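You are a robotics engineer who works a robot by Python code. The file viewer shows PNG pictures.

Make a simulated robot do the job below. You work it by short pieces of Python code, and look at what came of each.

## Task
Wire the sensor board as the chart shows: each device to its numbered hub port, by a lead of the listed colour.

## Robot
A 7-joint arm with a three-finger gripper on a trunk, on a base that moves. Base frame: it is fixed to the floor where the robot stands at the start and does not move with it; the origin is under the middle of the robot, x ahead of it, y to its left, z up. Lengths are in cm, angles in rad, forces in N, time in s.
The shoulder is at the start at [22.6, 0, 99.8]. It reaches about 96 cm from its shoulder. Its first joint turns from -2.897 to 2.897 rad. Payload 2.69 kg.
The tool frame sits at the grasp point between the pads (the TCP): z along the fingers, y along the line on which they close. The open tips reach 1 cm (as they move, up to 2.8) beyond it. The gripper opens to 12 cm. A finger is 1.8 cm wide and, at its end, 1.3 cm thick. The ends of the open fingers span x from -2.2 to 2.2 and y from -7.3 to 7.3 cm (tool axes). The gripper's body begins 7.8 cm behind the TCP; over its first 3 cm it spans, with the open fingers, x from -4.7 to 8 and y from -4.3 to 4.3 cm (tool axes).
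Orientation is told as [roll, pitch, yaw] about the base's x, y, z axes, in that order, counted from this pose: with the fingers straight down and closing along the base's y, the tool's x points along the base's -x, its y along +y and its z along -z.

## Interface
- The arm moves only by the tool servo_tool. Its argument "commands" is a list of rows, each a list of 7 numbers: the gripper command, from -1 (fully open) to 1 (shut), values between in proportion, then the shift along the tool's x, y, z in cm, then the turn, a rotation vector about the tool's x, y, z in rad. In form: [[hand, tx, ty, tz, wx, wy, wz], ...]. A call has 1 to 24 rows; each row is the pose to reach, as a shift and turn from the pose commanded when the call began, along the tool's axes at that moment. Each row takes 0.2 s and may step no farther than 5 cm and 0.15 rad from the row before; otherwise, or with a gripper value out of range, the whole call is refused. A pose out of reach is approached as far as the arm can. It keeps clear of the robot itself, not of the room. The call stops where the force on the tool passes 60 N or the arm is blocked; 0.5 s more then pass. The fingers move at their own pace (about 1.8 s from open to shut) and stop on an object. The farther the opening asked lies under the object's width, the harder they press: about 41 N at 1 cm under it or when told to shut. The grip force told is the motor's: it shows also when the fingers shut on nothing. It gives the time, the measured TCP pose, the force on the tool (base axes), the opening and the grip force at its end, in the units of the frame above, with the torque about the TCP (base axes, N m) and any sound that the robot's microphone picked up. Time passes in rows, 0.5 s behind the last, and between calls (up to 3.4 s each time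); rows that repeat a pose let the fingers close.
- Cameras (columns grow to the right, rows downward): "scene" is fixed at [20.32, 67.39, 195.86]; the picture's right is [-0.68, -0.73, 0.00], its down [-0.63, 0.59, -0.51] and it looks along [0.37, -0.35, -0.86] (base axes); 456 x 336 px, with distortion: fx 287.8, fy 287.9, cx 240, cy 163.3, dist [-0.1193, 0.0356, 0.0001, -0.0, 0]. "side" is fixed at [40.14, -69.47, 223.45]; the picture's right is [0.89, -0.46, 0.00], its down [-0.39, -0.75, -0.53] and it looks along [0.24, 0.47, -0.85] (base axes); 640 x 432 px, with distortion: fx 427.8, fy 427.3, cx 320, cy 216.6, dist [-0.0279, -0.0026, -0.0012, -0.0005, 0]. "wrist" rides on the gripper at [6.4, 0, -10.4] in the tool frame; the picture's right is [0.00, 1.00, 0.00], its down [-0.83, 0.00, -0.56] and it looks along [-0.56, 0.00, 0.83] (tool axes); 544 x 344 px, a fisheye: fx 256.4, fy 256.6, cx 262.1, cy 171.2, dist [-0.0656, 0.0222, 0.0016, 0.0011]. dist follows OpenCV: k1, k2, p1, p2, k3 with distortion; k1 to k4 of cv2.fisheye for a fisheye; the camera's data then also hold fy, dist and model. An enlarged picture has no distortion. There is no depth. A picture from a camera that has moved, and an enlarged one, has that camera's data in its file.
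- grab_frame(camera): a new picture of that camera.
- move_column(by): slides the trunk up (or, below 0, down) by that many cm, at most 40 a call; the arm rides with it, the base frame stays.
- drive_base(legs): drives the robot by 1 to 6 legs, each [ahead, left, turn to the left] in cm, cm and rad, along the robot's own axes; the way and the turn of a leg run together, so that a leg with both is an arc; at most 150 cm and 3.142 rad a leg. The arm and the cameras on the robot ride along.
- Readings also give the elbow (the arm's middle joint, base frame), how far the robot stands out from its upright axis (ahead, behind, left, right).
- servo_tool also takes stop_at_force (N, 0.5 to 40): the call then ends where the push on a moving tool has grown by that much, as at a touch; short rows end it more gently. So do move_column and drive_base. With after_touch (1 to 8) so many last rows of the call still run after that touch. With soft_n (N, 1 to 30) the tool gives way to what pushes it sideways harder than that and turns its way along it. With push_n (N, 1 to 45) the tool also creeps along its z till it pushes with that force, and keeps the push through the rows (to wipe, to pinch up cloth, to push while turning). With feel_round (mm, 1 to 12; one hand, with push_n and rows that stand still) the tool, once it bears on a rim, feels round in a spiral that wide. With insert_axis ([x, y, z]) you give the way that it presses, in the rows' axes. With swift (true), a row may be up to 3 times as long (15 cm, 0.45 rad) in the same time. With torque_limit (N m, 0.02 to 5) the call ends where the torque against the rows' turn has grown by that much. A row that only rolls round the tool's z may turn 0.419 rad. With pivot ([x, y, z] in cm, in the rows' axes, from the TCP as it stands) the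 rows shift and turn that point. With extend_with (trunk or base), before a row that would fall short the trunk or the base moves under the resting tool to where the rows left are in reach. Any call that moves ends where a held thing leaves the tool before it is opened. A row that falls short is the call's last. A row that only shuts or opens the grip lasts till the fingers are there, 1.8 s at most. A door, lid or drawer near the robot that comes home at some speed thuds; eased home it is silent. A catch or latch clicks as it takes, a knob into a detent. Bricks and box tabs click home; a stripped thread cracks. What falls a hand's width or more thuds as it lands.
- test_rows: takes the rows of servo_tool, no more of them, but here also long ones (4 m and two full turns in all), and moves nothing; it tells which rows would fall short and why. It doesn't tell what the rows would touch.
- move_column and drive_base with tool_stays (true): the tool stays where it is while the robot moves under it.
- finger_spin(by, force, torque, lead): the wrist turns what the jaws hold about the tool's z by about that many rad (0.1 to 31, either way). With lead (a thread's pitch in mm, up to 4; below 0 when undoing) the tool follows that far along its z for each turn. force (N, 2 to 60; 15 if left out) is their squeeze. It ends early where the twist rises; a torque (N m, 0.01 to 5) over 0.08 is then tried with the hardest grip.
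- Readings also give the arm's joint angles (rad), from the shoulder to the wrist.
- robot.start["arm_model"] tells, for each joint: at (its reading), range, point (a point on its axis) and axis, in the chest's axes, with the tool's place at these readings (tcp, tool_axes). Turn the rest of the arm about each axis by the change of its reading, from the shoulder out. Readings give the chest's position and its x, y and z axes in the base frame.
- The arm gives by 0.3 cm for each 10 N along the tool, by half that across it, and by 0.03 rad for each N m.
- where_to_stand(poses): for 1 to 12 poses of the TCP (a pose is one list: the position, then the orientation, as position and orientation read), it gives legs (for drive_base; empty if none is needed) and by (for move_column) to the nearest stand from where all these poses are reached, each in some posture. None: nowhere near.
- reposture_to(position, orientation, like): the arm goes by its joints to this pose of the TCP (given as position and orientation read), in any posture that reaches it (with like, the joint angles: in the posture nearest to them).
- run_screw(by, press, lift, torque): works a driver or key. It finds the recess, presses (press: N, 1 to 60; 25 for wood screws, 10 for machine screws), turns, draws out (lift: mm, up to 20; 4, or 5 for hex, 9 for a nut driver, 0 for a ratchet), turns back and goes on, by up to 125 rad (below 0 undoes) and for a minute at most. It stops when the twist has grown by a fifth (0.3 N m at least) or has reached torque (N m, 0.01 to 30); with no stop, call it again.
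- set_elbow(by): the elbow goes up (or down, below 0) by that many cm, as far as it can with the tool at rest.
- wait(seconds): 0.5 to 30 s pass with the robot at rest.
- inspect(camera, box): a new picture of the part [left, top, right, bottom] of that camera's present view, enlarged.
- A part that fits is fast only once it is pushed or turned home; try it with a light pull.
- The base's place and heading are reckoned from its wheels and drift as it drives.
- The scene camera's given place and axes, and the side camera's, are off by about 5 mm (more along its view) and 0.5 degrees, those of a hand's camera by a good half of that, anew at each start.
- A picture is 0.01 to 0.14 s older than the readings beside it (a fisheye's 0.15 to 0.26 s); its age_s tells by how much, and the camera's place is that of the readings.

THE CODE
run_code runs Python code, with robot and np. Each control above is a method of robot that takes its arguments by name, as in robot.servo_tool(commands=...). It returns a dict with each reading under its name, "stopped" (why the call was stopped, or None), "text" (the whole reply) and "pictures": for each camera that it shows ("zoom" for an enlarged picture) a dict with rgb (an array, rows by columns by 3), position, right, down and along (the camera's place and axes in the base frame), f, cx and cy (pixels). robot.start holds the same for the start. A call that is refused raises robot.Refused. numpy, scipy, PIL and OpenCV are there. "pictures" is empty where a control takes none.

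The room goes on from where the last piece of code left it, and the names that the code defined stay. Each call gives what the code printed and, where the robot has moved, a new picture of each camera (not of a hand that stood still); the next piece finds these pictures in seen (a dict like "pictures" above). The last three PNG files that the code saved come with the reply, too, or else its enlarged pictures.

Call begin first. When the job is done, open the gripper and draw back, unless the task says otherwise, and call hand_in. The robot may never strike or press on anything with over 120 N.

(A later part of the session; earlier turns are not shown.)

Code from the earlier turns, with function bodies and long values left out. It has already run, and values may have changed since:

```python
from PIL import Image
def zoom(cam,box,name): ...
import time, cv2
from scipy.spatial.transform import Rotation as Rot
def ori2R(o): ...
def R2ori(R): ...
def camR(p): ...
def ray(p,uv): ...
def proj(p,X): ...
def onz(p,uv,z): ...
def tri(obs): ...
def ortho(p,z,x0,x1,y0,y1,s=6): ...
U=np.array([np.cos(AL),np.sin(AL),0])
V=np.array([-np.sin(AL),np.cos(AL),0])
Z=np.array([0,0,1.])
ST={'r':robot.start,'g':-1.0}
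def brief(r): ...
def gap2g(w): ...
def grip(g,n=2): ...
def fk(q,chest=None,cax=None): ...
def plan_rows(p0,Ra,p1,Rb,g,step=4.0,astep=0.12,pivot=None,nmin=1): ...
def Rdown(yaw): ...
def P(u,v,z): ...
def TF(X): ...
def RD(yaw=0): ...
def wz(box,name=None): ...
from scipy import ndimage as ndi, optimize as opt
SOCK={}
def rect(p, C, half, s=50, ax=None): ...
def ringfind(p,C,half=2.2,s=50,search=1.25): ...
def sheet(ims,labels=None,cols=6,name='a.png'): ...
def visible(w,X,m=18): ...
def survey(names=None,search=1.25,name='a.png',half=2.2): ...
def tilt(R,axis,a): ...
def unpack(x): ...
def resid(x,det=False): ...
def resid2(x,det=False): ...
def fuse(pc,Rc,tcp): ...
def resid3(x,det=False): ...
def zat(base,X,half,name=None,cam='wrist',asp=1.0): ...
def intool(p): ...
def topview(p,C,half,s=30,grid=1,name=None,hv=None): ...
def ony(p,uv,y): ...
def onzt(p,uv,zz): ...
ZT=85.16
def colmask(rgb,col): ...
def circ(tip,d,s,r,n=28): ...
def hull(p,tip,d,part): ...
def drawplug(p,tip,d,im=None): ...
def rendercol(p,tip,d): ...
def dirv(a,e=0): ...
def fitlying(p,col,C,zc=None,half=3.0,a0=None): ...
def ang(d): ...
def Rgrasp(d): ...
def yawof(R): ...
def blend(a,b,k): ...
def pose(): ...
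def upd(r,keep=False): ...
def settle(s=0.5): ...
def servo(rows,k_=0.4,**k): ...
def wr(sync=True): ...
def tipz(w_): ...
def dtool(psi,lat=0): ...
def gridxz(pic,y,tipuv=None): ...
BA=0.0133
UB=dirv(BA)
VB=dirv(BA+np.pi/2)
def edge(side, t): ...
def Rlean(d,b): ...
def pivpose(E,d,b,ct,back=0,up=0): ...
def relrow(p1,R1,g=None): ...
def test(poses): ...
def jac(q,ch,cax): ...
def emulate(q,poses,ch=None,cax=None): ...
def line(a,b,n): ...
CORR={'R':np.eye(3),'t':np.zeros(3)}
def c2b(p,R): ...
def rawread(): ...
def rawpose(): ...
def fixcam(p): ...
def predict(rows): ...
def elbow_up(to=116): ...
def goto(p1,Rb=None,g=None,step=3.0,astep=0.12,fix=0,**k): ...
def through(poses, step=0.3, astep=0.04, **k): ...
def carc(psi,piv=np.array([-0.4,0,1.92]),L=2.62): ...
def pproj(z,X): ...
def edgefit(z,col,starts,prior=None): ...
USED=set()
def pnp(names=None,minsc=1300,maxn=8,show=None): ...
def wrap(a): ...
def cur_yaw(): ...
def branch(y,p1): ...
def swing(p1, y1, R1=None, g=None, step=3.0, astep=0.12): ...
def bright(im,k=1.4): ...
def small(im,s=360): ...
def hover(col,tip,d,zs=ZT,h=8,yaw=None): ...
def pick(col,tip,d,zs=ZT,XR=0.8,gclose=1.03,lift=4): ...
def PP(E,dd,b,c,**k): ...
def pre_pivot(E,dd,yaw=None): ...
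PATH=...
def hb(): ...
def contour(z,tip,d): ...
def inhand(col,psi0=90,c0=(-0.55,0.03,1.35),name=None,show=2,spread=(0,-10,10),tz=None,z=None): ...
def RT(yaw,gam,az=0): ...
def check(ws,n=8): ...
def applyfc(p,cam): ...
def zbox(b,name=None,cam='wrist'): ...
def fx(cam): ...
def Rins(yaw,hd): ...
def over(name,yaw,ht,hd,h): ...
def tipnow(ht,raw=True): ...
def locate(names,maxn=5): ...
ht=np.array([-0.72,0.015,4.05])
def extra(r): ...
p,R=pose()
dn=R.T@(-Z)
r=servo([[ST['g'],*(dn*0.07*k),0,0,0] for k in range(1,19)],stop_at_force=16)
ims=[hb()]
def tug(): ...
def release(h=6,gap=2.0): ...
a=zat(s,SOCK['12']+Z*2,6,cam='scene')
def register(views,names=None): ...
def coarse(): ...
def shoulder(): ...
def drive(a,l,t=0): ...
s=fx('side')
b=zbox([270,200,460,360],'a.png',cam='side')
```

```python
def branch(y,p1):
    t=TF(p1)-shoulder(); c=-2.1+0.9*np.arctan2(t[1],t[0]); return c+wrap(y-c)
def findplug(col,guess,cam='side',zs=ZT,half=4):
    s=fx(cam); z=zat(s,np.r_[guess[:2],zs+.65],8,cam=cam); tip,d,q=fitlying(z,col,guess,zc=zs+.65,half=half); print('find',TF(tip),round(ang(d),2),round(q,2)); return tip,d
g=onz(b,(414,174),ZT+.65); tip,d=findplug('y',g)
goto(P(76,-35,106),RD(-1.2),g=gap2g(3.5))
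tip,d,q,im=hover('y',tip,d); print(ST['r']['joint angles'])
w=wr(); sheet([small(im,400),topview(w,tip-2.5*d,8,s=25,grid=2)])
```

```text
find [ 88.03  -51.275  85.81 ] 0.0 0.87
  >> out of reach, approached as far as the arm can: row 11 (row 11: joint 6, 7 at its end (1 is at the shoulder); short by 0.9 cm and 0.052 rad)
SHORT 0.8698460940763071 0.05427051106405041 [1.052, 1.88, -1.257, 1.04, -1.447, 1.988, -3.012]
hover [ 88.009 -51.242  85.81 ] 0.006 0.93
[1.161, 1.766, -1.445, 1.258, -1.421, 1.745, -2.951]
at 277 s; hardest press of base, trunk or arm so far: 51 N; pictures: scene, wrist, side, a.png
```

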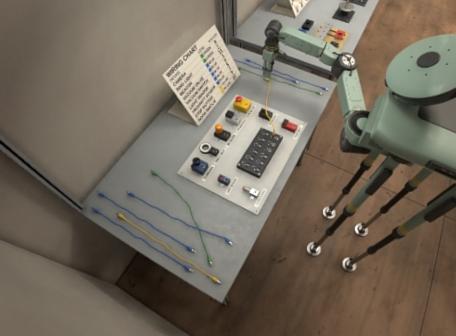

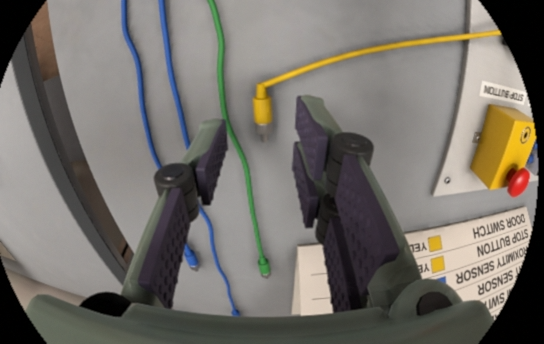

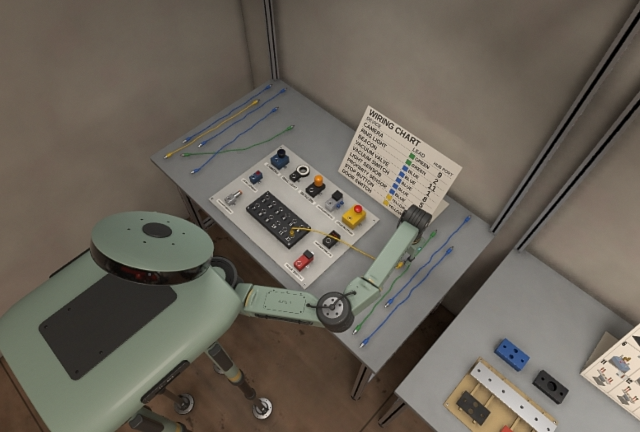

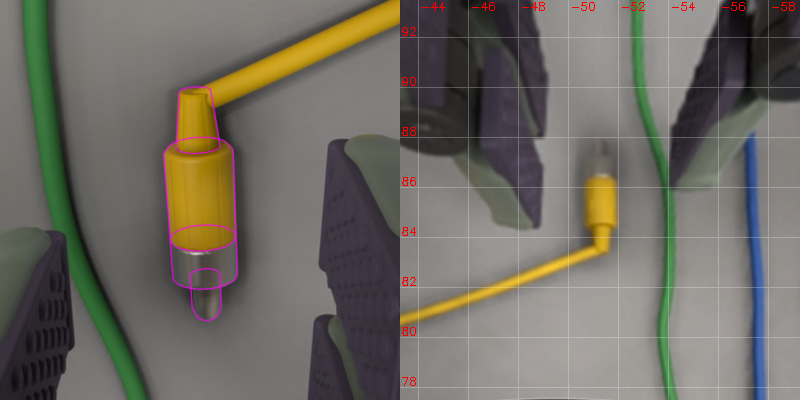

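```python
def pick(col,tip,d,zs=ZT,XR=0.78,gclose=1.03,lift=4,shift=0,op=2.0):
    pg=tip-(3.6-XR)*d
    goto([pg[0],pg[1],zs+4.4],Rgrasp(d),g=gap2g(op)); grip(gap2g(op),2); settle(); w=wr(); z=zat(w,tip-2.3*d,3.0)
    t2,d2,q=fitlying(z,col,tip-2.7*d,zc=zs+0.65,a0=ang(d),half=1.0); im=drawplug(z,t2,d2)
    if q<0.8 or np.linalg.norm(t2-tip)>0.8: Image.fromarray(im).save('a.png'); raise RuntimeError('poor fit %.2f'%q)
    tip,d=t2,d2; pg=tip-(3.6-XR-shift)*d
    goto([pg[0],pg[1],zs+3.3],Rgrasp(d),k_=0)
    r=servo([[ST['g'],0,0,0.1*k,0,0,0] for k in range(1,11)],stop_at_force=2.5); zt=pose()[0][2]-zs
    print('touch at %.2f'%zt,r['force'],r['stopped'] is not None)
    if zt>2.92 or not r['stopped']: zbox([182,80,342,240],'a.png'); raise RuntimeError('touch height')
    for it in range(3):
        settle(); w=wr(); z=zat(w,tip-2.3*d,3.0); t2,d2,q=fitlying(z,col,tip-2.7*d,zc=zs+0.65,a0=ang(d),half=1.0); im=drawplug(z,t2,d2)
        p,R=pose(); c=R.T@(t2-2.3*d2-p); ex=c[0]-(XR-1.3); print(' at table: ex %.2f ey %.2f dang %.2f q %.2f'%(ex,c[1],wrap(ang(d2)-ang(-R[:,0])),q))
        if q<0.7 or (abs(ex)<0.1 and abs(c[1])<0.22): break
        tip,d=t2,d2
        servo([[ST['g'],0,0,-0.08,0,0,0],[ST['g'],ex/2,c[1]/2,-0.08,0,0,0],[ST['g'],ex,c[1],-0.08,0,0,0],[ST['g'],ex,c[1],0,0,0,0]],k_=0)
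    r=servo([[gap2g(gclose),0,0,0.03*k,0,0,0] for k in (1,2,3,3,3)],k_=0); print('closed',r['finger_gap'],r['gripper_force'],r['force'])
    upd(r); p,R=pose(); r=goto(p+Z*lift,step=1.5); print('lifted',r['finger_gap'],r['gripper_force'],r['force'])
    return im
def inhand0(col):
    # plug lying across the fingers, depth known from the table
    z=intool(zbox([212,95,312,205])); starts=[np.r_[x,0.02,2.0,0,0] for x in (-0.4,-0.1,0.2)]
    tip,d,res,im=edgefit(z,col,starts,prior=lambda x:((x[2]-2.0)/0.04)**2+(x[4]/0.05)**2+(x[3]/0.15)**2)
    f,x=res[0]; print('  flat fit %.1f c'%-f,x[:3],'psi %.1f'%np.degrees(x[3]),'tip',tip); return tip,d,im
im1=pick('y',tip,d,shift=0.6); settle(); ht,hd,im2=inhand0('y'); sheet([small(im1),small(im2)])
```

```text
touch at 2.69 [0.0, -0.1, 0.2] True
 at table: ex 0.76 ey 0.02 dang -0.01 q 0.93
 at table: ex 0.50 ey -0.13 dang 0.00 q 0.93
 at table: ex 0.44 ey -0.21 dang 0.02 q 0.93
closed 1.31 8.4 [-1.0, -0.9, 1.6]
lifted 1.31 8.5 [0.1, 0.2, 0.5]
  flat fit 43.5 c [ 0.374 -0.002  1.987] psi 0.3 tip [-2.326  0.01   2.   ]
at 289 s; hardest press of base, trunk or arm so far: 51 N; pictures: scene, wrist, side, a.png
```

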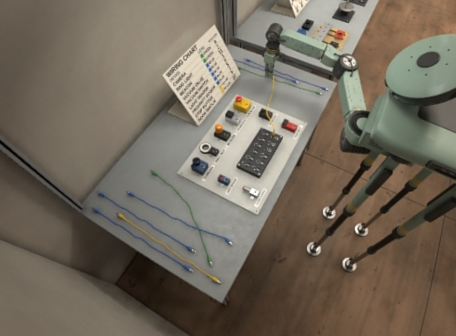

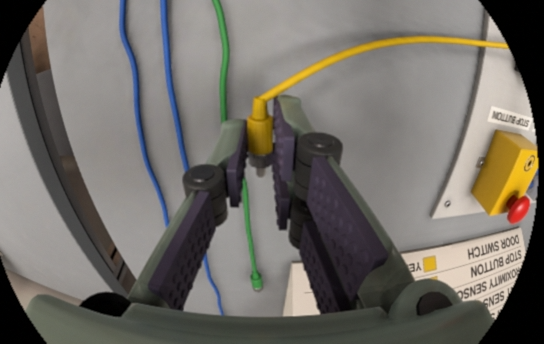

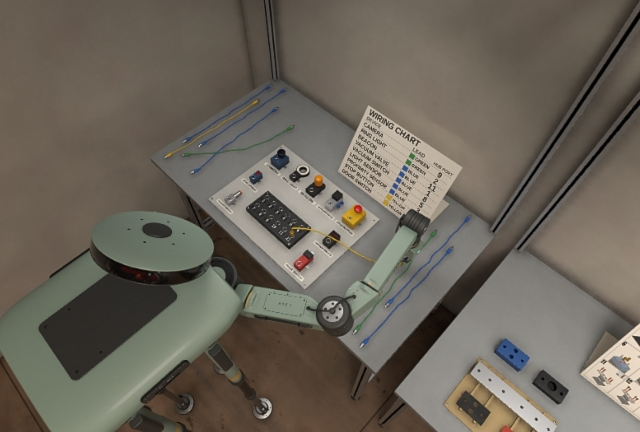

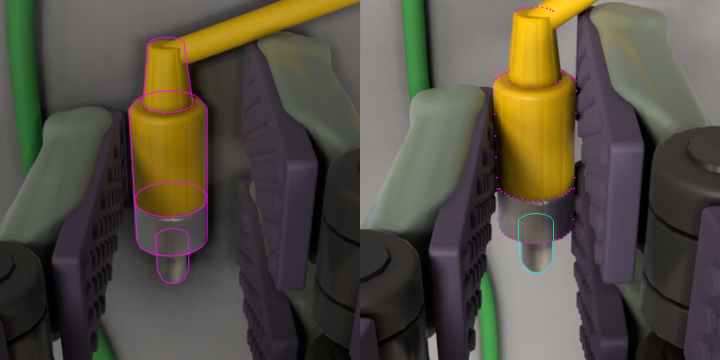

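```python
def regrasp(col,pxy,yaw,ht,zs=ZT,XR=0.78,**k):
    p=pose()[0]; swing(np.r_[pxy[:2],p[2]],yaw,step=2); goto(np.r_[pxy[:2],zs+3.2],step=1.5)
    servo([[ST['g'],0,0,0.1*k_,0,0,0] for k_ in range(1,10)],stop_at_force=2.5)
    grip(gap2g(2.0),2); p,R=pose(); tip=p+R@ht; d=-R[:,0]; d[2]=0; tip[2]=zs+.65
    goto(p+Z*1.8); settle(); w=wr(); z=zat(w,tip-2.3*d,3.4); tip,d,q=fitlying(z,col,tip-2.7*d,zc=zs+0.65,a0=ang(d),half=1.8); print('relaid',TF(tip),round(ang(d),2),round(q,2))
    return pick(col,tip,d,zs,XR,**k)
im1=regrasp('y',P(79,-47,0),-1.7,ht); settle(); ht,hd,im2=inhand0('y'); sheet([small(im1),small(im2)])
```

```text
relaid [ 78.5   -49.179  85.81 ] -1.72 0.9
touch at 2.56 [0.4, -0.3, 0.4] True
 at table: ex 0.15 ey -0.02 dang 0.00 q 0.89
 at table: ex 0.08 ey 0.03 dang 0.00 q 0.89
closed 1.28 7.8 [1.1, 0.1, 3.5]
lifted 1.28 6.7 [0.1, -0.4, -0.7]
  flat fit 42.4 c [-0.069  0.002  1.971] psi 3.8 tip [-2.764  0.019  2.149]
at 308 s; hardest press of base, trunk or arm so far: 51 N; pictures: scene, wrist, side, a.png
```

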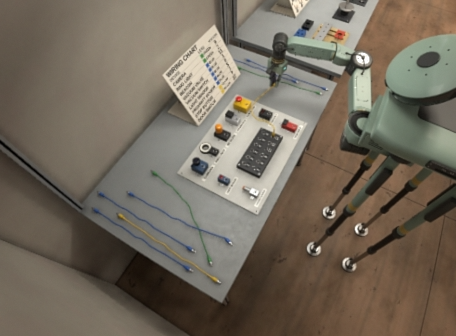

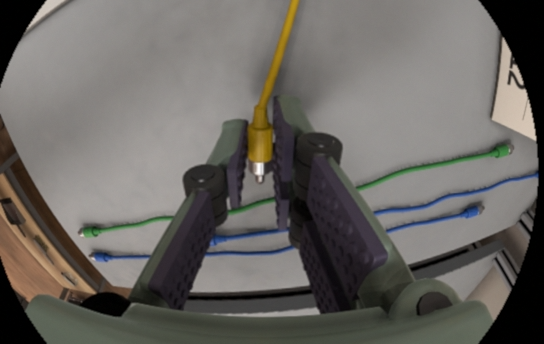

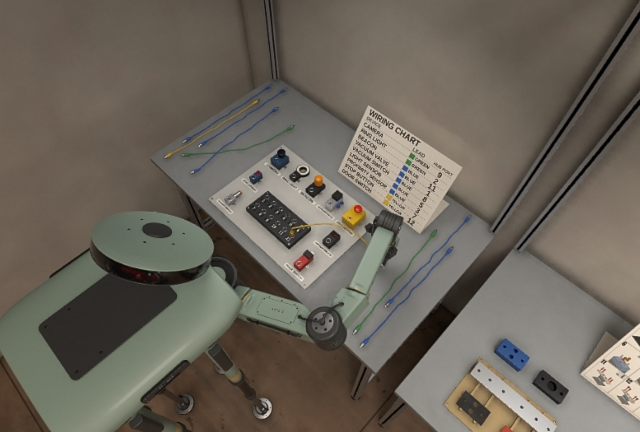

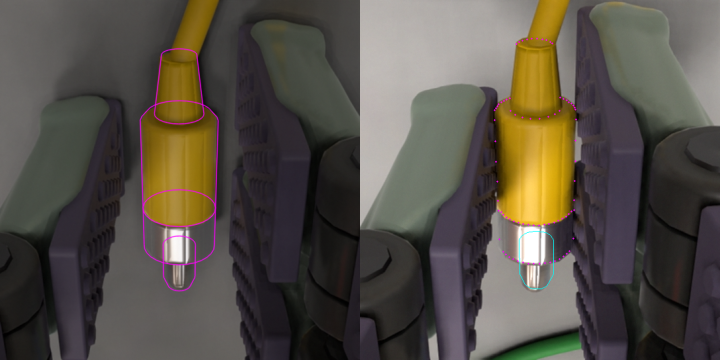

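```python
EOFF={'L':19.92-BA*12,'R':-34.06-BA*12,'F':53.9}
def edge(side,t):
    if side=='L': return P(t,EOFF['L']+BA*(t-54),ZT),-VB
    if side=='R': return P(t,EOFF['R']+BA*(t-54),ZT),VB
    if side=='F': return P(EOFF['F']-BA*(t-19.7),t,ZT),UB
def edge_offset(E,dd):
    z=zbox([232,150,292,215]); side=np.cross(Z,dd); s=np.arange(-0.42,0.6,0.01); t=np.linspace(-0.35,0.35,15)
    X=E+Z*0.62+s[:,None,None]*dd+t[None,:,None]*side; uv=proj(z,X.reshape(-1,3)); G=np.log(z['rgb'].astype(np.float32).mean(2)+10)
    pr=np.median(ndi.map_coordinates(G,[uv[:,1],uv[:,0]],order=1,mode='nearest').reshape(len(s),-1),1); g=ndi.gaussian_filter1d(pr,1.5,order=1); k=g.argmax()
    im=bright(z['rgb']); u2=proj(z,[E+Z*0.62+s[k]*dd+a*side for a in (-0.5,0.5)]).astype(int); cv2.line(im,tuple(u2[0]),tuple(u2[1]),(255,0,0),1)
    return s[k],g[k],im
def pivot(col,side,t,ht,yaw=None,fin=(-0.5,3.8)):
    E,dd=edge(side,t); sh=float(np.clip(ht[0]+2.75,-0.35,0.25))
    path=[(b,(c[0]+sh*w_,c[1]-sh*(1-w_)*0.6)) for (b,c),w_ in zip(PATH[:-1]+[(0,fin)],(1,1,1,0.9,0.8,0.6,0.4,0.25,0.2))]
    p1,R1=PP(E,dd,*path[0],back=1.0,up=2.5); pv=p1.copy(); pv[2]=max(pose()[0][2],ZT+6.5)
    y=branch(yawof(Rlean(dd,0)),pv) if yaw is None else yaw
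    swing(pv,y,step=2.2); elbow_up(118); goto(p1,R1,astep=0.09,stop_at_force=8); elbow_up(114); settle(); wr()
    r=goto(*PP(E,dd,*path[0],back=0.7,up=0.4),step=0.7,stop_at_force=4)
    if r['stopped']: raise RuntimeError('touched on the way down %s'%r['force'])
    settle(); wr(); off,gs,im0=edge_offset(E,dd); print('edge off %.2f strength %.2f'%(off,gs),'elbow',ST['r']['elbow'][2])
    if abs(off)>0.35 or gs<0.03: Image.fromarray(im0).save('a.png'); raise RuntimeError('edge?')
    E=E+dd*off; ST['piv']=(E,dd,path)
    r=through([PP(E,dd,*path[0],back=0.2,up=0.08),PP(E,dd,*path[0],back=-0.05,up=0.08),PP(E,dd,*path[1],back=-0.1,up=0.0),PP(E,dd,*path[2],back=-0.1,up=-0.05)],step=0.12); F=[r['force']]
    f=-np.array(r['force'])@dd
    if f<1.2 or f>16: print(F); zbox([212,110,312,210],'a.png'); raise RuntimeError('corner force %.1f'%f)
    r=through([PP(E,dd,*path[k],back=-0.1,up=-0.05) for k in (3,4)],step=0.2); F.append(r['force']); im1=hb()
    r=through([PP(E,dd,*path[k],back=-0.05,up=-0.05) for k in (5,6,7,8)],step=0.2); F.append(r['force']); print('forces',F,r['finger_gap'],r['gripper_force'])
    r=through([PP(E,dd,*path[8],back=0.4,up=0.2),PP(E,dd,*path[8],back=0.6,up=3.5)],step=0.5); settle()
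    ht,hd,im2=inhand(col,tz=path[8][1][1]+0.3)
    sheet([small(im0,300),im1,small(im2,300)]); return ht,hd
goto(P(76,-45,92),RD(-2.4),step=2)
ht,hd=pivot('y','R',68.7,ht,yaw=-4.71+BA)
```

```text
edge off 0.11 strength 0.14 elbow 119.14
forces [[1.3, -5.8, 0.6], [2.6, -6.9, 0.3], [0.9, -4.5, 2.0]] 1.28 8.3
  fit 39.1 c [-0.486 -0.006  1.445] psi 89.7 lat 1.2 tip [-0.501  0.053  4.144]
  fit 39.1 c [-0.485 -0.006  1.444] psi 89.7 lat 1.3 tip [-0.5    0.053  4.144]
at 331 s; hardest press of base, trunk or arm so far: 51 N; pictures: scene, wrist, side, a.png
```

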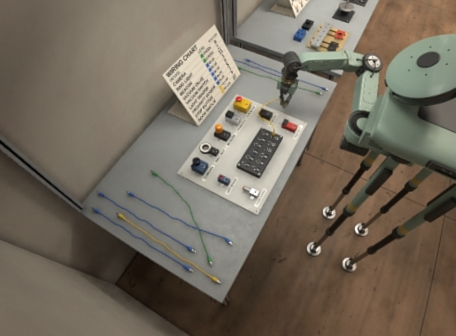

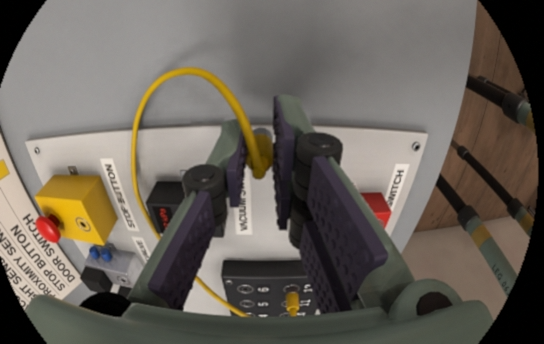

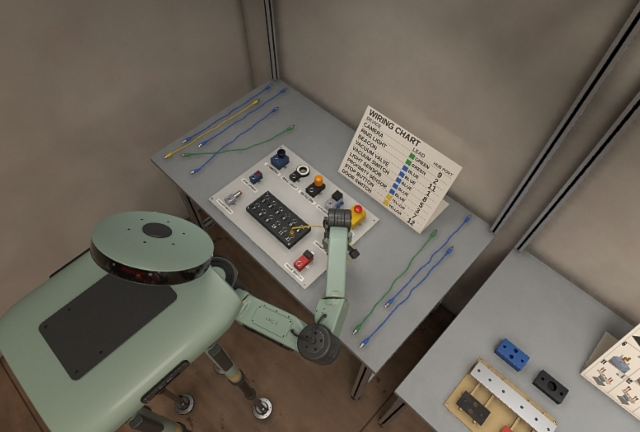

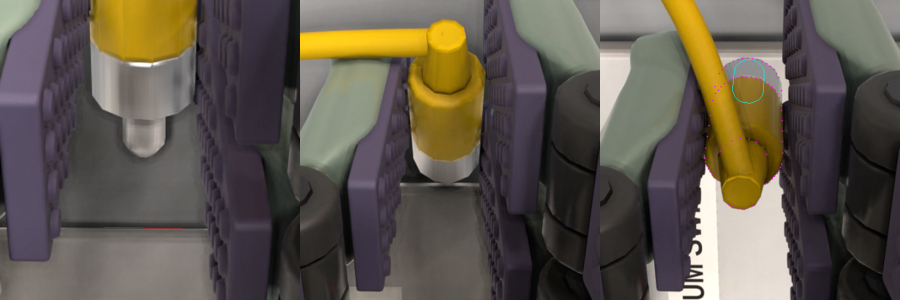

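```python
def tighten(col,ht,g=0.55):
    r=grip(gap2g(g),3); settle(); t2,d2,im=inhand(col,tz=ht[2],show=1,c0=ht-2.7*np.array([0,0,1.]),spread=(0,-6)); print('gap',r['finger_gap'],r['gripper_force']); return t2,d2,im
ht,hd,im=tighten('y',ht)
goto(P(64,-42,101),RD(-4.7),step=2); goto(P(50,-44,100),RD(-4.7),step=2); goto(P(47,-36,98),RD(-4.9),step=2); goto(*over('door',-4.9,ht,hd,2.5),step=1.5); r=settle(); print(r['joint angles'],r['force'])
a=zbox([240,180,400,320],cam='side'); b=zbox([235,80,335,160],cam='scene'); sheet([a['rgb'],b['rgb']])
```

```text
fit 38.9 c [-0.512 -0.006  1.488] psi 90.0 lat 1.4 tip [-0.512  0.06   4.187]
gap 1.28 22.6
[1.557, 1.941, -1.107, 2.423, -1.007, 1.564, 2.724] [1.1, 0.5, 0.2]
at 341 s; hardest press of base, trunk or arm so far: 51 N; pictures: scene, wrist, side, a.png
```

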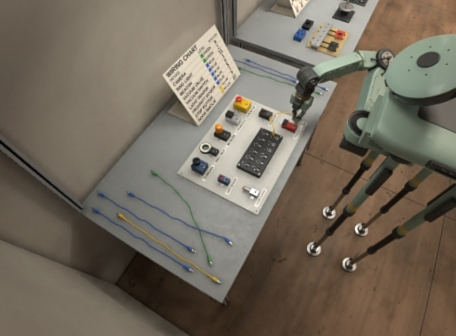

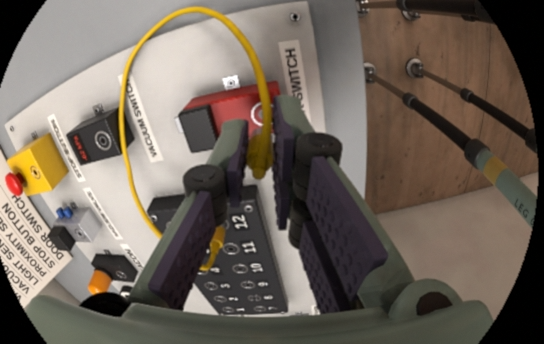

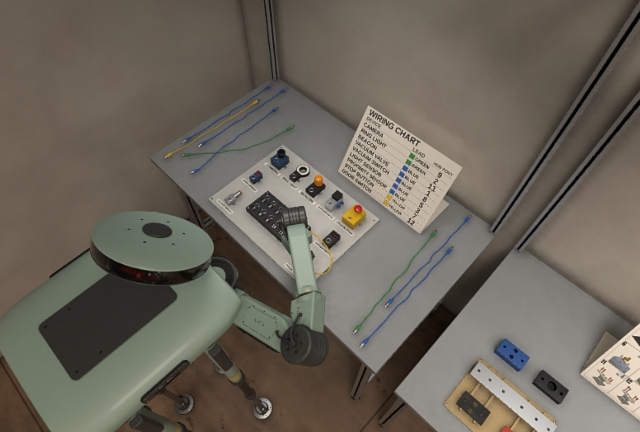

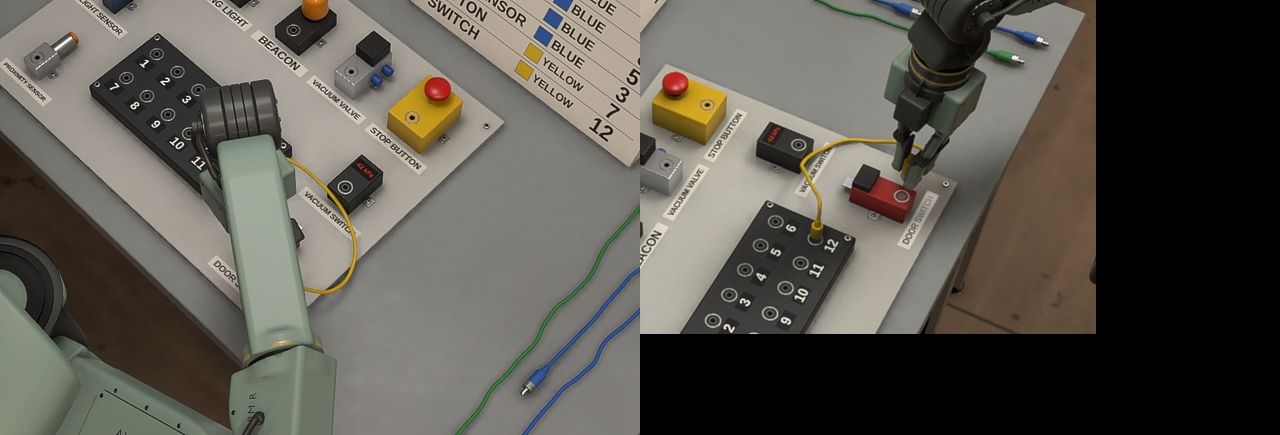

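```python
def nearfree(name,n=9):
    c=[k for k in SOCK if k not in USED and k!=name]; c.sort(key=lambda k:np.linalg.norm(SOCK[k]-SOCK[name])); return c[:n]
def tug():
    p,R=pose(); up=R.T@Z; f=ST['r'].get('mean force',ST['r']['force'])[2]
    d=max(f,0)*0.043+0.13
    servo([[ST['g'],*(up*d*k/3),0,0,0] for k in (1,2,3)],k_=0); r=settle(); print('tug',r['mean force'],extra(r))
    servo([[ST['g'],*(-up*0.12),0,0,0]],k_=0)
def insert(name,yaw,ht,hd,loc=True,h0=1.3):
    goto(*over(name,yaw,ht,hd,h0),step=1,stop_at_force=6); settle()
    if loc:
        o=locate(nearfree(name,14),maxn=4)
        if o is not None and np.linalg.norm(o[0][:3])>0.45: raise RuntimeError('locate is far off')
    else: wr()
    goto(*over(name,yaw,ht,hd,0.4),k_=0)
    p,R=pose(); dn=R.T@(-Z)
    r=servo([[ST['g'],*(dn*0.1*k),0,0,0] for k in range(1,17)],stop_at_force=4.5); e=TF(tipnow(ht)-SOCK[name]); print('first stop',r['force'],e,extra(r)[:-1]); snap=any('snap' in l for l in extra(r))
    if e[2]>-0.3: zbox([192,90,332,230],'a.png'); raise RuntimeError('not in the hole')
    p,R=pose(); dn=R.T@(-Z); n=int(np.ceil((1.0+e[2]+0.75)/0.08))
    r=servo([[ST['g'],*(dn*0.08*k),0,0,0] for k in range(1,n+1)],stop_at_force=17); snap|=any('snap' in l for l in extra(r)); r=settle()
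    e=TF(tipnow(ht)-SOCK[name]); print('pushed',r['mean force'],e,'snap',snap)
    if not snap: zbox([192,90,332,230],'a.png'); raise RuntimeError('no snap')
    tug(); USED.add(name)
insert('door',-4.9,ht,hd); release(8)
goto(P(58,-42,108),RD(-3.6),g=gap2g(3.5)); settle(); w=wr()
s=fx('scene'); a=zat(s,SOCK['door']+Z*2+U*5+V*4,13,cam='scene'); b=zbox([240,180,400,320],cam='side'); sheet([small(a['rgb'],435),b['rgb']])
```

```text
pnp n 4 dpos(uvz) [-0.006 -0.059 -0.011] drot mrad [-0.665  0.906  0.479] rms 0.18
first stop [1.0, -0.6, -0.4] [-0.063 -0.019 -0.582] []
  >> heard: snap
pushed [-1.27, -0.92, 13.13] [-0.032  0.145 -1.012] snap True
tug [-0.09, -0.1, -3.61] []
released [0.1, 0.4, 0.7] None
at 359 s; hardest press of base, trunk or arm so far: 51 N; pictures: scene, wrist, side, a.png
```

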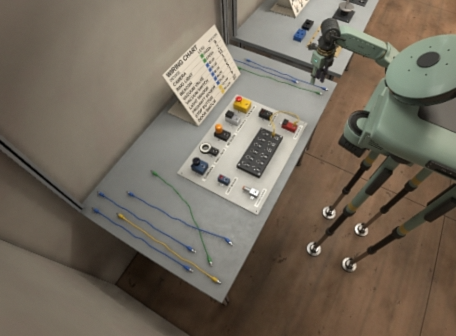

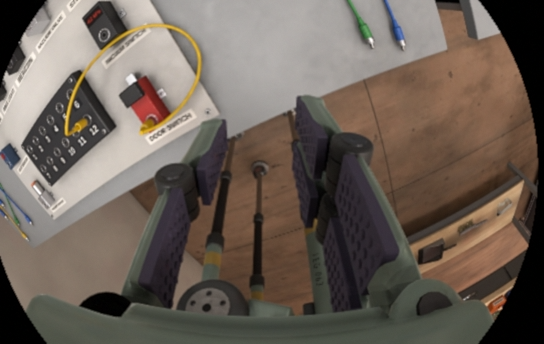

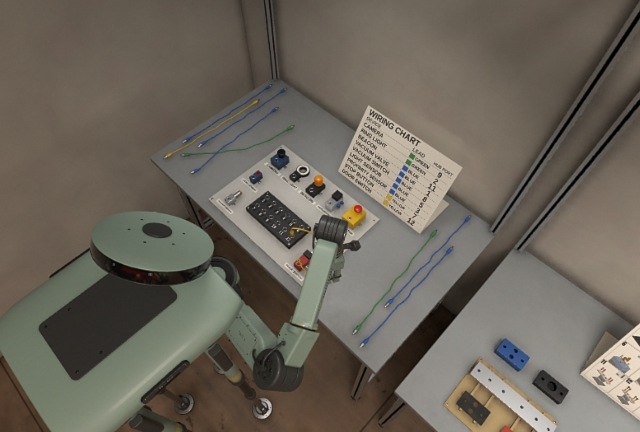

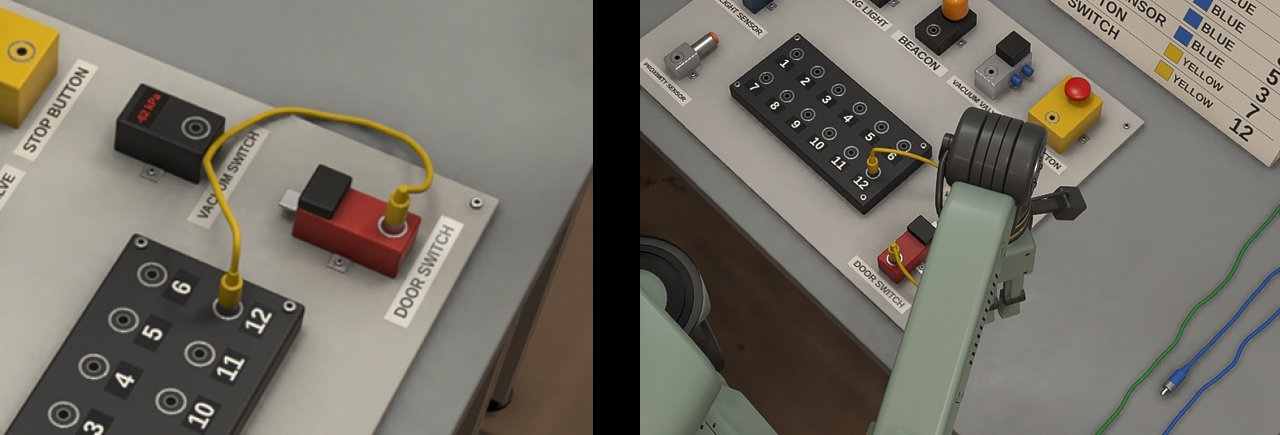

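```python
goto(P(58,-50,104),RD(-3.2))
tip,d=P(54.3,-56.4,ZT+.65),dirv(3.14)
swing(P(57,-56,97),-3.2); settle(); w=wr(); z=zat(w,tip-2.3*d,5); tip,d,q=fitlying(z,'g',tip-2.7*d,half=3); print(TF(tip),ang(d),q)
tip,d,q,im0=hover('g',tip,d); print(ST['r']['joint angles'],TF(np.array(ST['r']['elbow'])))
im1=pick('g',tip,d); settle(); ht,hd,im2=inhand0('g'); sheet([small(i,300) for i in (im0,im1,im2)])
```

```text
[ 54.758 -56.283  85.81 ] -3.0465093917207793 0.9004398864276063
hover [ 54.861 -56.364  85.81 ] -3.043 0.9
[1.963, 1.77, -1.325, 1.993, -1.285, 1.71, -0.007] [ 21.55  -55.852 110.93 ]
touch at 2.50 [0.3, 0.3, -0.1] True
 at table: ex 0.08 ey -0.15 dang -0.00 q 0.91
closed 1.27 8.7 [0.9, 1.3, 2.7]
lifted 1.27 8.4 [0.1, 0.1, -0.7]
  flat fit 42.8 c [-0.114 -0.01   1.982] psi 3.7 tip [-2.808  0.017  2.157]
at 372 s; hardest press of base, trunk or arm so far: 51 N; pictures: scene, wrist, side, a.png
```

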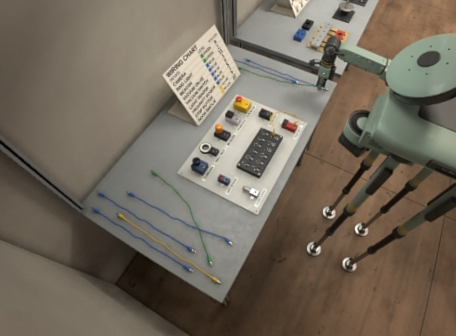

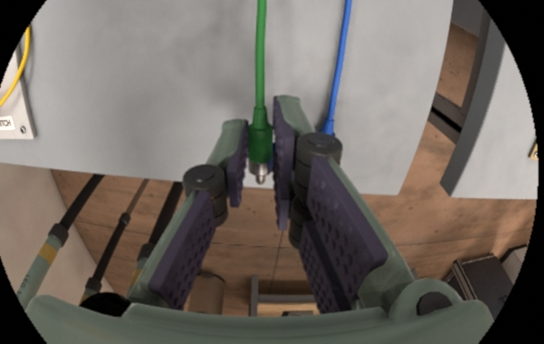

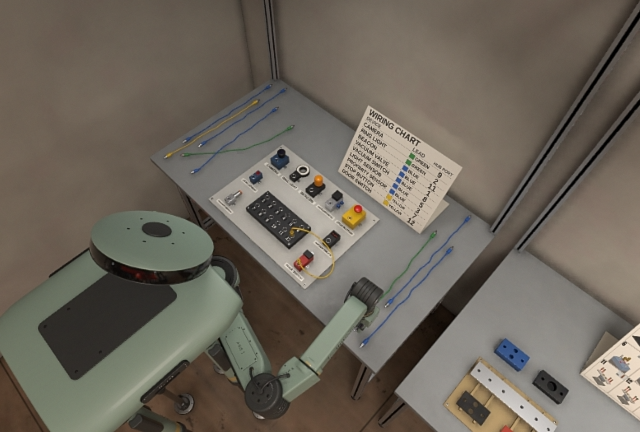

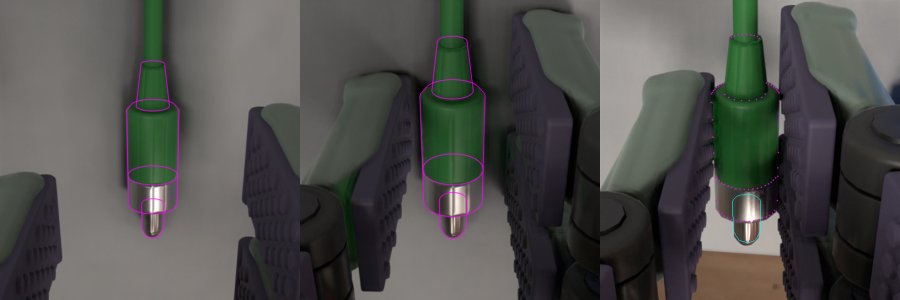

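```python
goto(P(62,-50,97),RD(-3.3),step=2); goto(P(74,-43,95),RD(-4.2),step=2)
ht,hd=pivot('g','R',78.3,ht,yaw=-4.71+BA)
ht,hd,im=tighten('g',ht)
```

```text
edge off 0.03 strength 0.17 elbow 117.3
forces [[2.3, -5.0, 0.8], [2.3, -5.1, -0.2], [1.9, -2.4, -0.2]] 1.27 10.1
  fit 45.5 c [-1.176 -0.009  1.533] psi 103.8 lat 1.4 tip [-0.533  0.055  4.154]
  fit 45.5 c [-1.178 -0.009  1.535] psi 103.8 lat 1.4 tip [-0.535  0.058  4.157]
  fit 46.0 c [-1.2   -0.008  1.566] psi 104.3 lat 1.5 tip [-0.534  0.061  4.182]
gap 1.27 23.2
at 396 s; hardest press of base, trunk or arm so far: 51 N; pictures: scene, wrist, side, a.png
```

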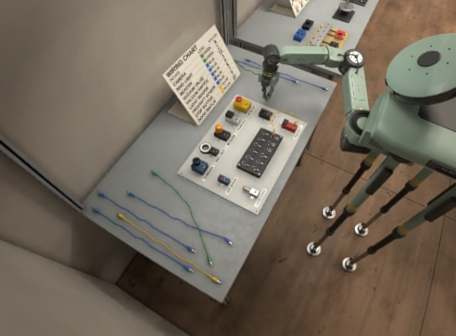

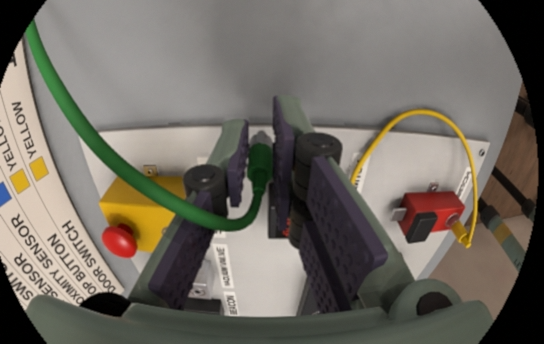

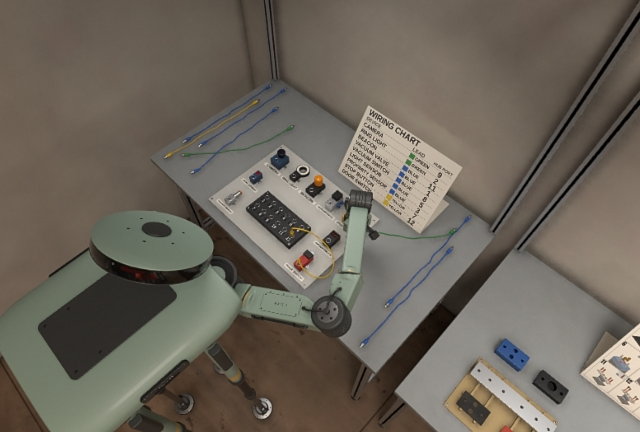

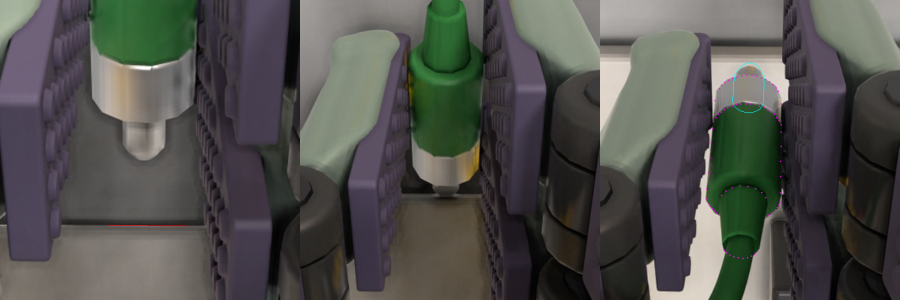

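```python
def nudge(col,E,dd,ht,hd,dx,sign,b=0):
    # sign=+1: pin pushed toward tool +x; -1: toward -x
    R=Rlean(dd*sign,0); c=ht-0.3*hd
    def ps(c_,back=0,up=0): return E-dd*(0.3+back)+Z*(0.38+up)-R@c_,R
    goto(*ps(c,0.6,1.5),step=1.5); settle(); wr(); goto(*ps(c,0.5,0),step=0.6,k_=0)
    r=through([ps(c+np.array([sign*dx,0,0]),-0.07)],step=0.1); print(r['force'],r['finger_gap'],r['gripper_force'])
    through([ps(c,0.4,0.2),ps(c,0.6,3)],step=0.5); settle()
E,dd,_=ST['piv']
grip(gap2g(1.03),3); print(ST['r']['gripper_force'])
swing(P(78.3,-38,94),-1.57+BA,step=1.5,astep=0.1)
ht,hd,im0=inhand('g',104,(-1.15,0,1.5),tz=4.15,show=1)
nudge('g',E,dd,ht,hd,0.7,-1)
ht,hd,im=inhand('g',78,(-0.7,0,1.45),tz=4.15); sheet([small(im0),small(im)])
```

```text
9.1
  fit 41.6 c [-1.19  -0.012  1.547] psi 104.1 lat 1.6 tip [-0.534  0.063  4.165]
[0.9, -1.9, -0.8] 1.28 10.4
  fit 32.5 c [-0.66  -0.011  1.701] psi 64.1 lat -2.4 tip [-1.84  -0.122  4.127]
  fit 32.5 c [-0.664 -0.011  1.707] psi 64.1 lat -2.3 tip [-1.842 -0.121  4.134]
at 414 s; hardest press of base, trunk or arm so far: 51 N; pictures: scene, wrist, side, a.png
```

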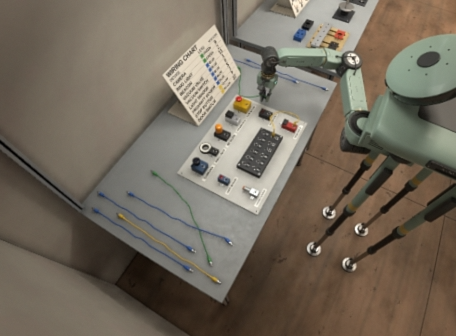

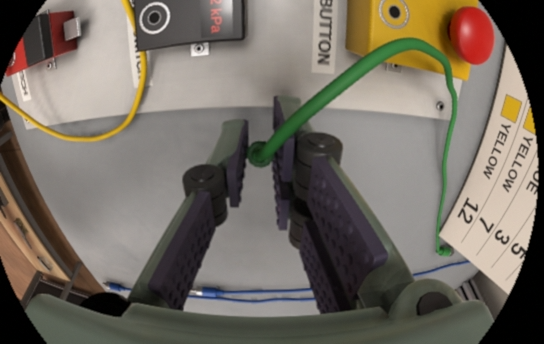

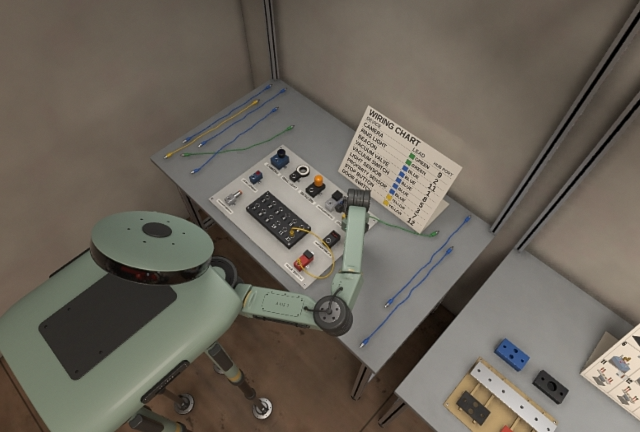

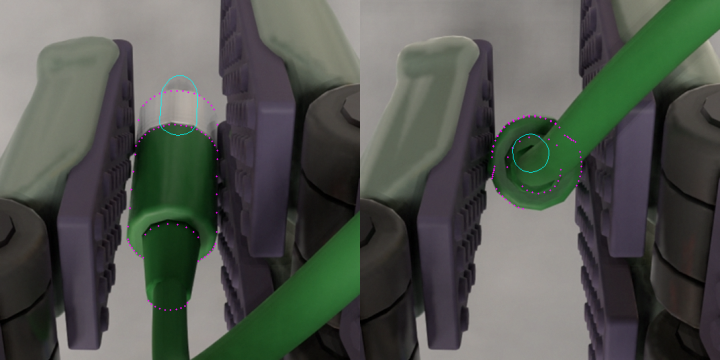

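```python
swing(P(78.3,-38,94),-4.71+BA,step=1.5,astep=0.1)
nudge('g',E,dd,ht,hd,0.45,+1)
ht,hd,im=inhand('g',78,(-0.75,0,1.5),tz=4.15); 
s=fx('side'); a=zbox([330,190,490,340],cam='side'); sheet([small(im,435),a['rgb']])
```

```text
[1.0, -2.1, 1.2] 1.28 10.4
  fit 36.2 c [-0.748  0.004  1.554] psi 74.9 lat 0.7 tip [-1.45   0.036  4.161]
  fit 36.1 c [-0.753  0.004  1.563] psi 74.9 lat 0.7 tip [-1.455  0.035  4.17 ]
at 431 s; hardest press of base, trunk or arm so far: 51 N; pictures: scene, wrist, side, a.png
```

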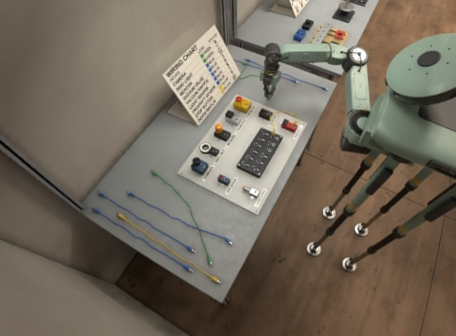

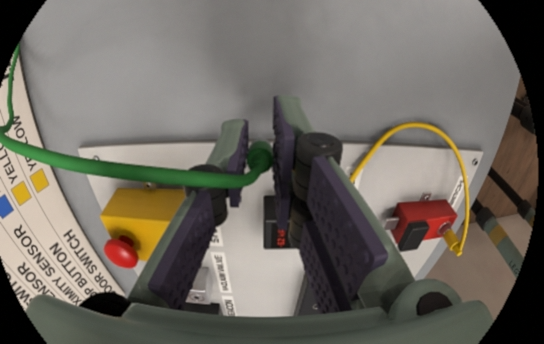

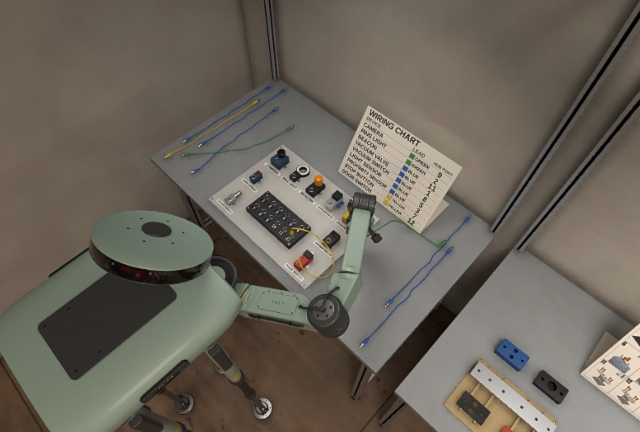

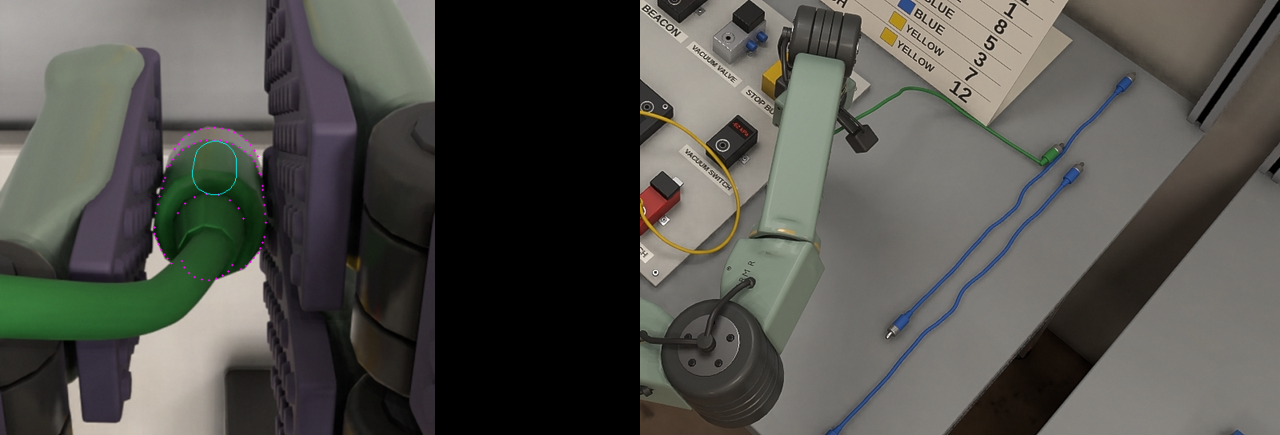

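```python
ht,hd,im=tighten('g',ht) if False else (ht,hd,im)
def tighten(col,ht,hd,g=0.55):
    r=grip(gap2g(g),3); settle(); psi=np.degrees(np.arctan2(hd[2],-hd[0])); t2,d2,im=inhand(col,psi,ht-2.7*hd,tz=ht[2],show=1,spread=(0,)); print('gap',r['finger_gap'],r['gripper_force']); return t2,d2,im
ht,hd,im=tighten('g',ht,hd)
goto(P(66,-48,100),RD(-4.0),step=2); goto(P(52,-50,104),RD(-3.4),step=2); goto(P(48,-46,108),RD(-3.4),step=2); settle()
a=zbox([290,190,490,360],cam='side'); sheet([a['rgb']])
```

```text
fit 36.4 c [-0.746  0.004  1.548] psi 74.9 lat 0.6 tip [-1.45   0.031  4.155]
gap 1.28 22.9
  >> out of reach, approached as far as the arm can: row 4 (row 4: the arm would meet the robot's body; short by 1.6 cm and 0.0 rad)
SHORT 1.5032601387303546 0.002144530940261974 [2.079, 1.806, -0.841, 2.131, -0.927, 2.009, 0.564]
at 439 s; hardest press of base, trunk or arm so far: 51 N; pictures: scene, wrist, side, a.png
```

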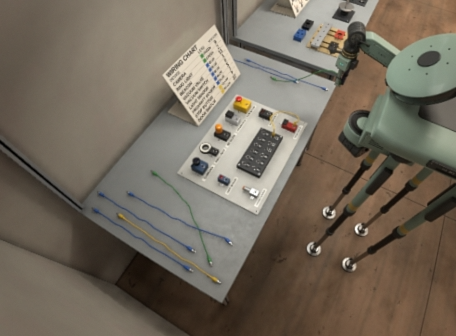

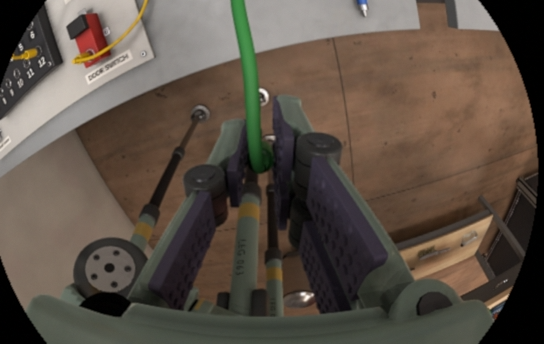

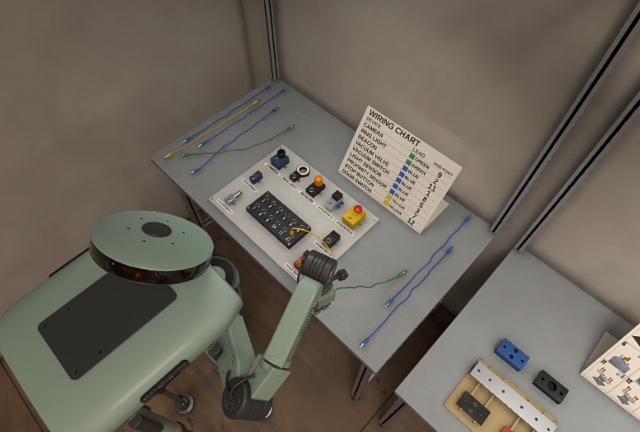

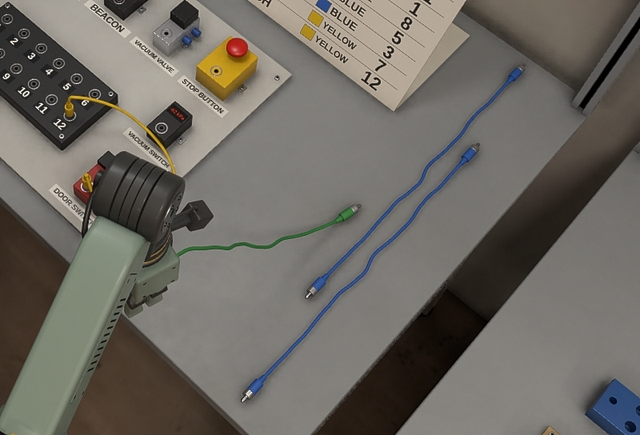

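```python
goto(P(62,-40,111),RD(-3.8),step=2); goto(P(77,-24,109),RD(-4.4),step=2); goto(P(75,-8,100),RD(-4.5),step=2); goto(*over('2',-4.5,ht,hd,3),step=1.5); r=settle(); print(r['joint angles'],r['force'])
ht,hd,im=inhand('g',75,ht-2.7*hd,tz=ht[2],show=1,spread=(0,))
insert('2',-4.5,ht,hd); release(8)
goto(P(74,-20,108),RD(-3.2),g=gap2g(3.5)); settle()
a=zbox([235,170,435,340],cam='side'); b=zbox([215,60,335,180],cam='scene'); sheet([a['rgb'],small(b['rgb'],435)])
```

```text
[0.414, 2.056, -1.491, 1.88, -1.176, 1.744, 2.836] [-0.7, 0.6, -0.2]
  fit 33.1 c [-0.72   0.001  1.504] psi 74.9 lat 0.7 tip [-1.423  0.035  4.111]
pnp n 4 dpos(uvz) [-0.002 -0.078  0.007] drot mrad [-1.514  0.561 -0.632] rms 0.36
first stop [-1.8, -2.6, -0.4] [-0.057  0.05  -0.572] []
  >> heard: snap
pushed [1.48, -1.95, 12.94] [-0.094 -0.088 -1.113] snap True
tug [-1.47, -2.02, -4.99] []
released [0.2, 0.2, -0.1] None
at 469 s; hardest press of base, trunk or arm so far: 51 N; pictures: scene, wrist, side, a.png
```

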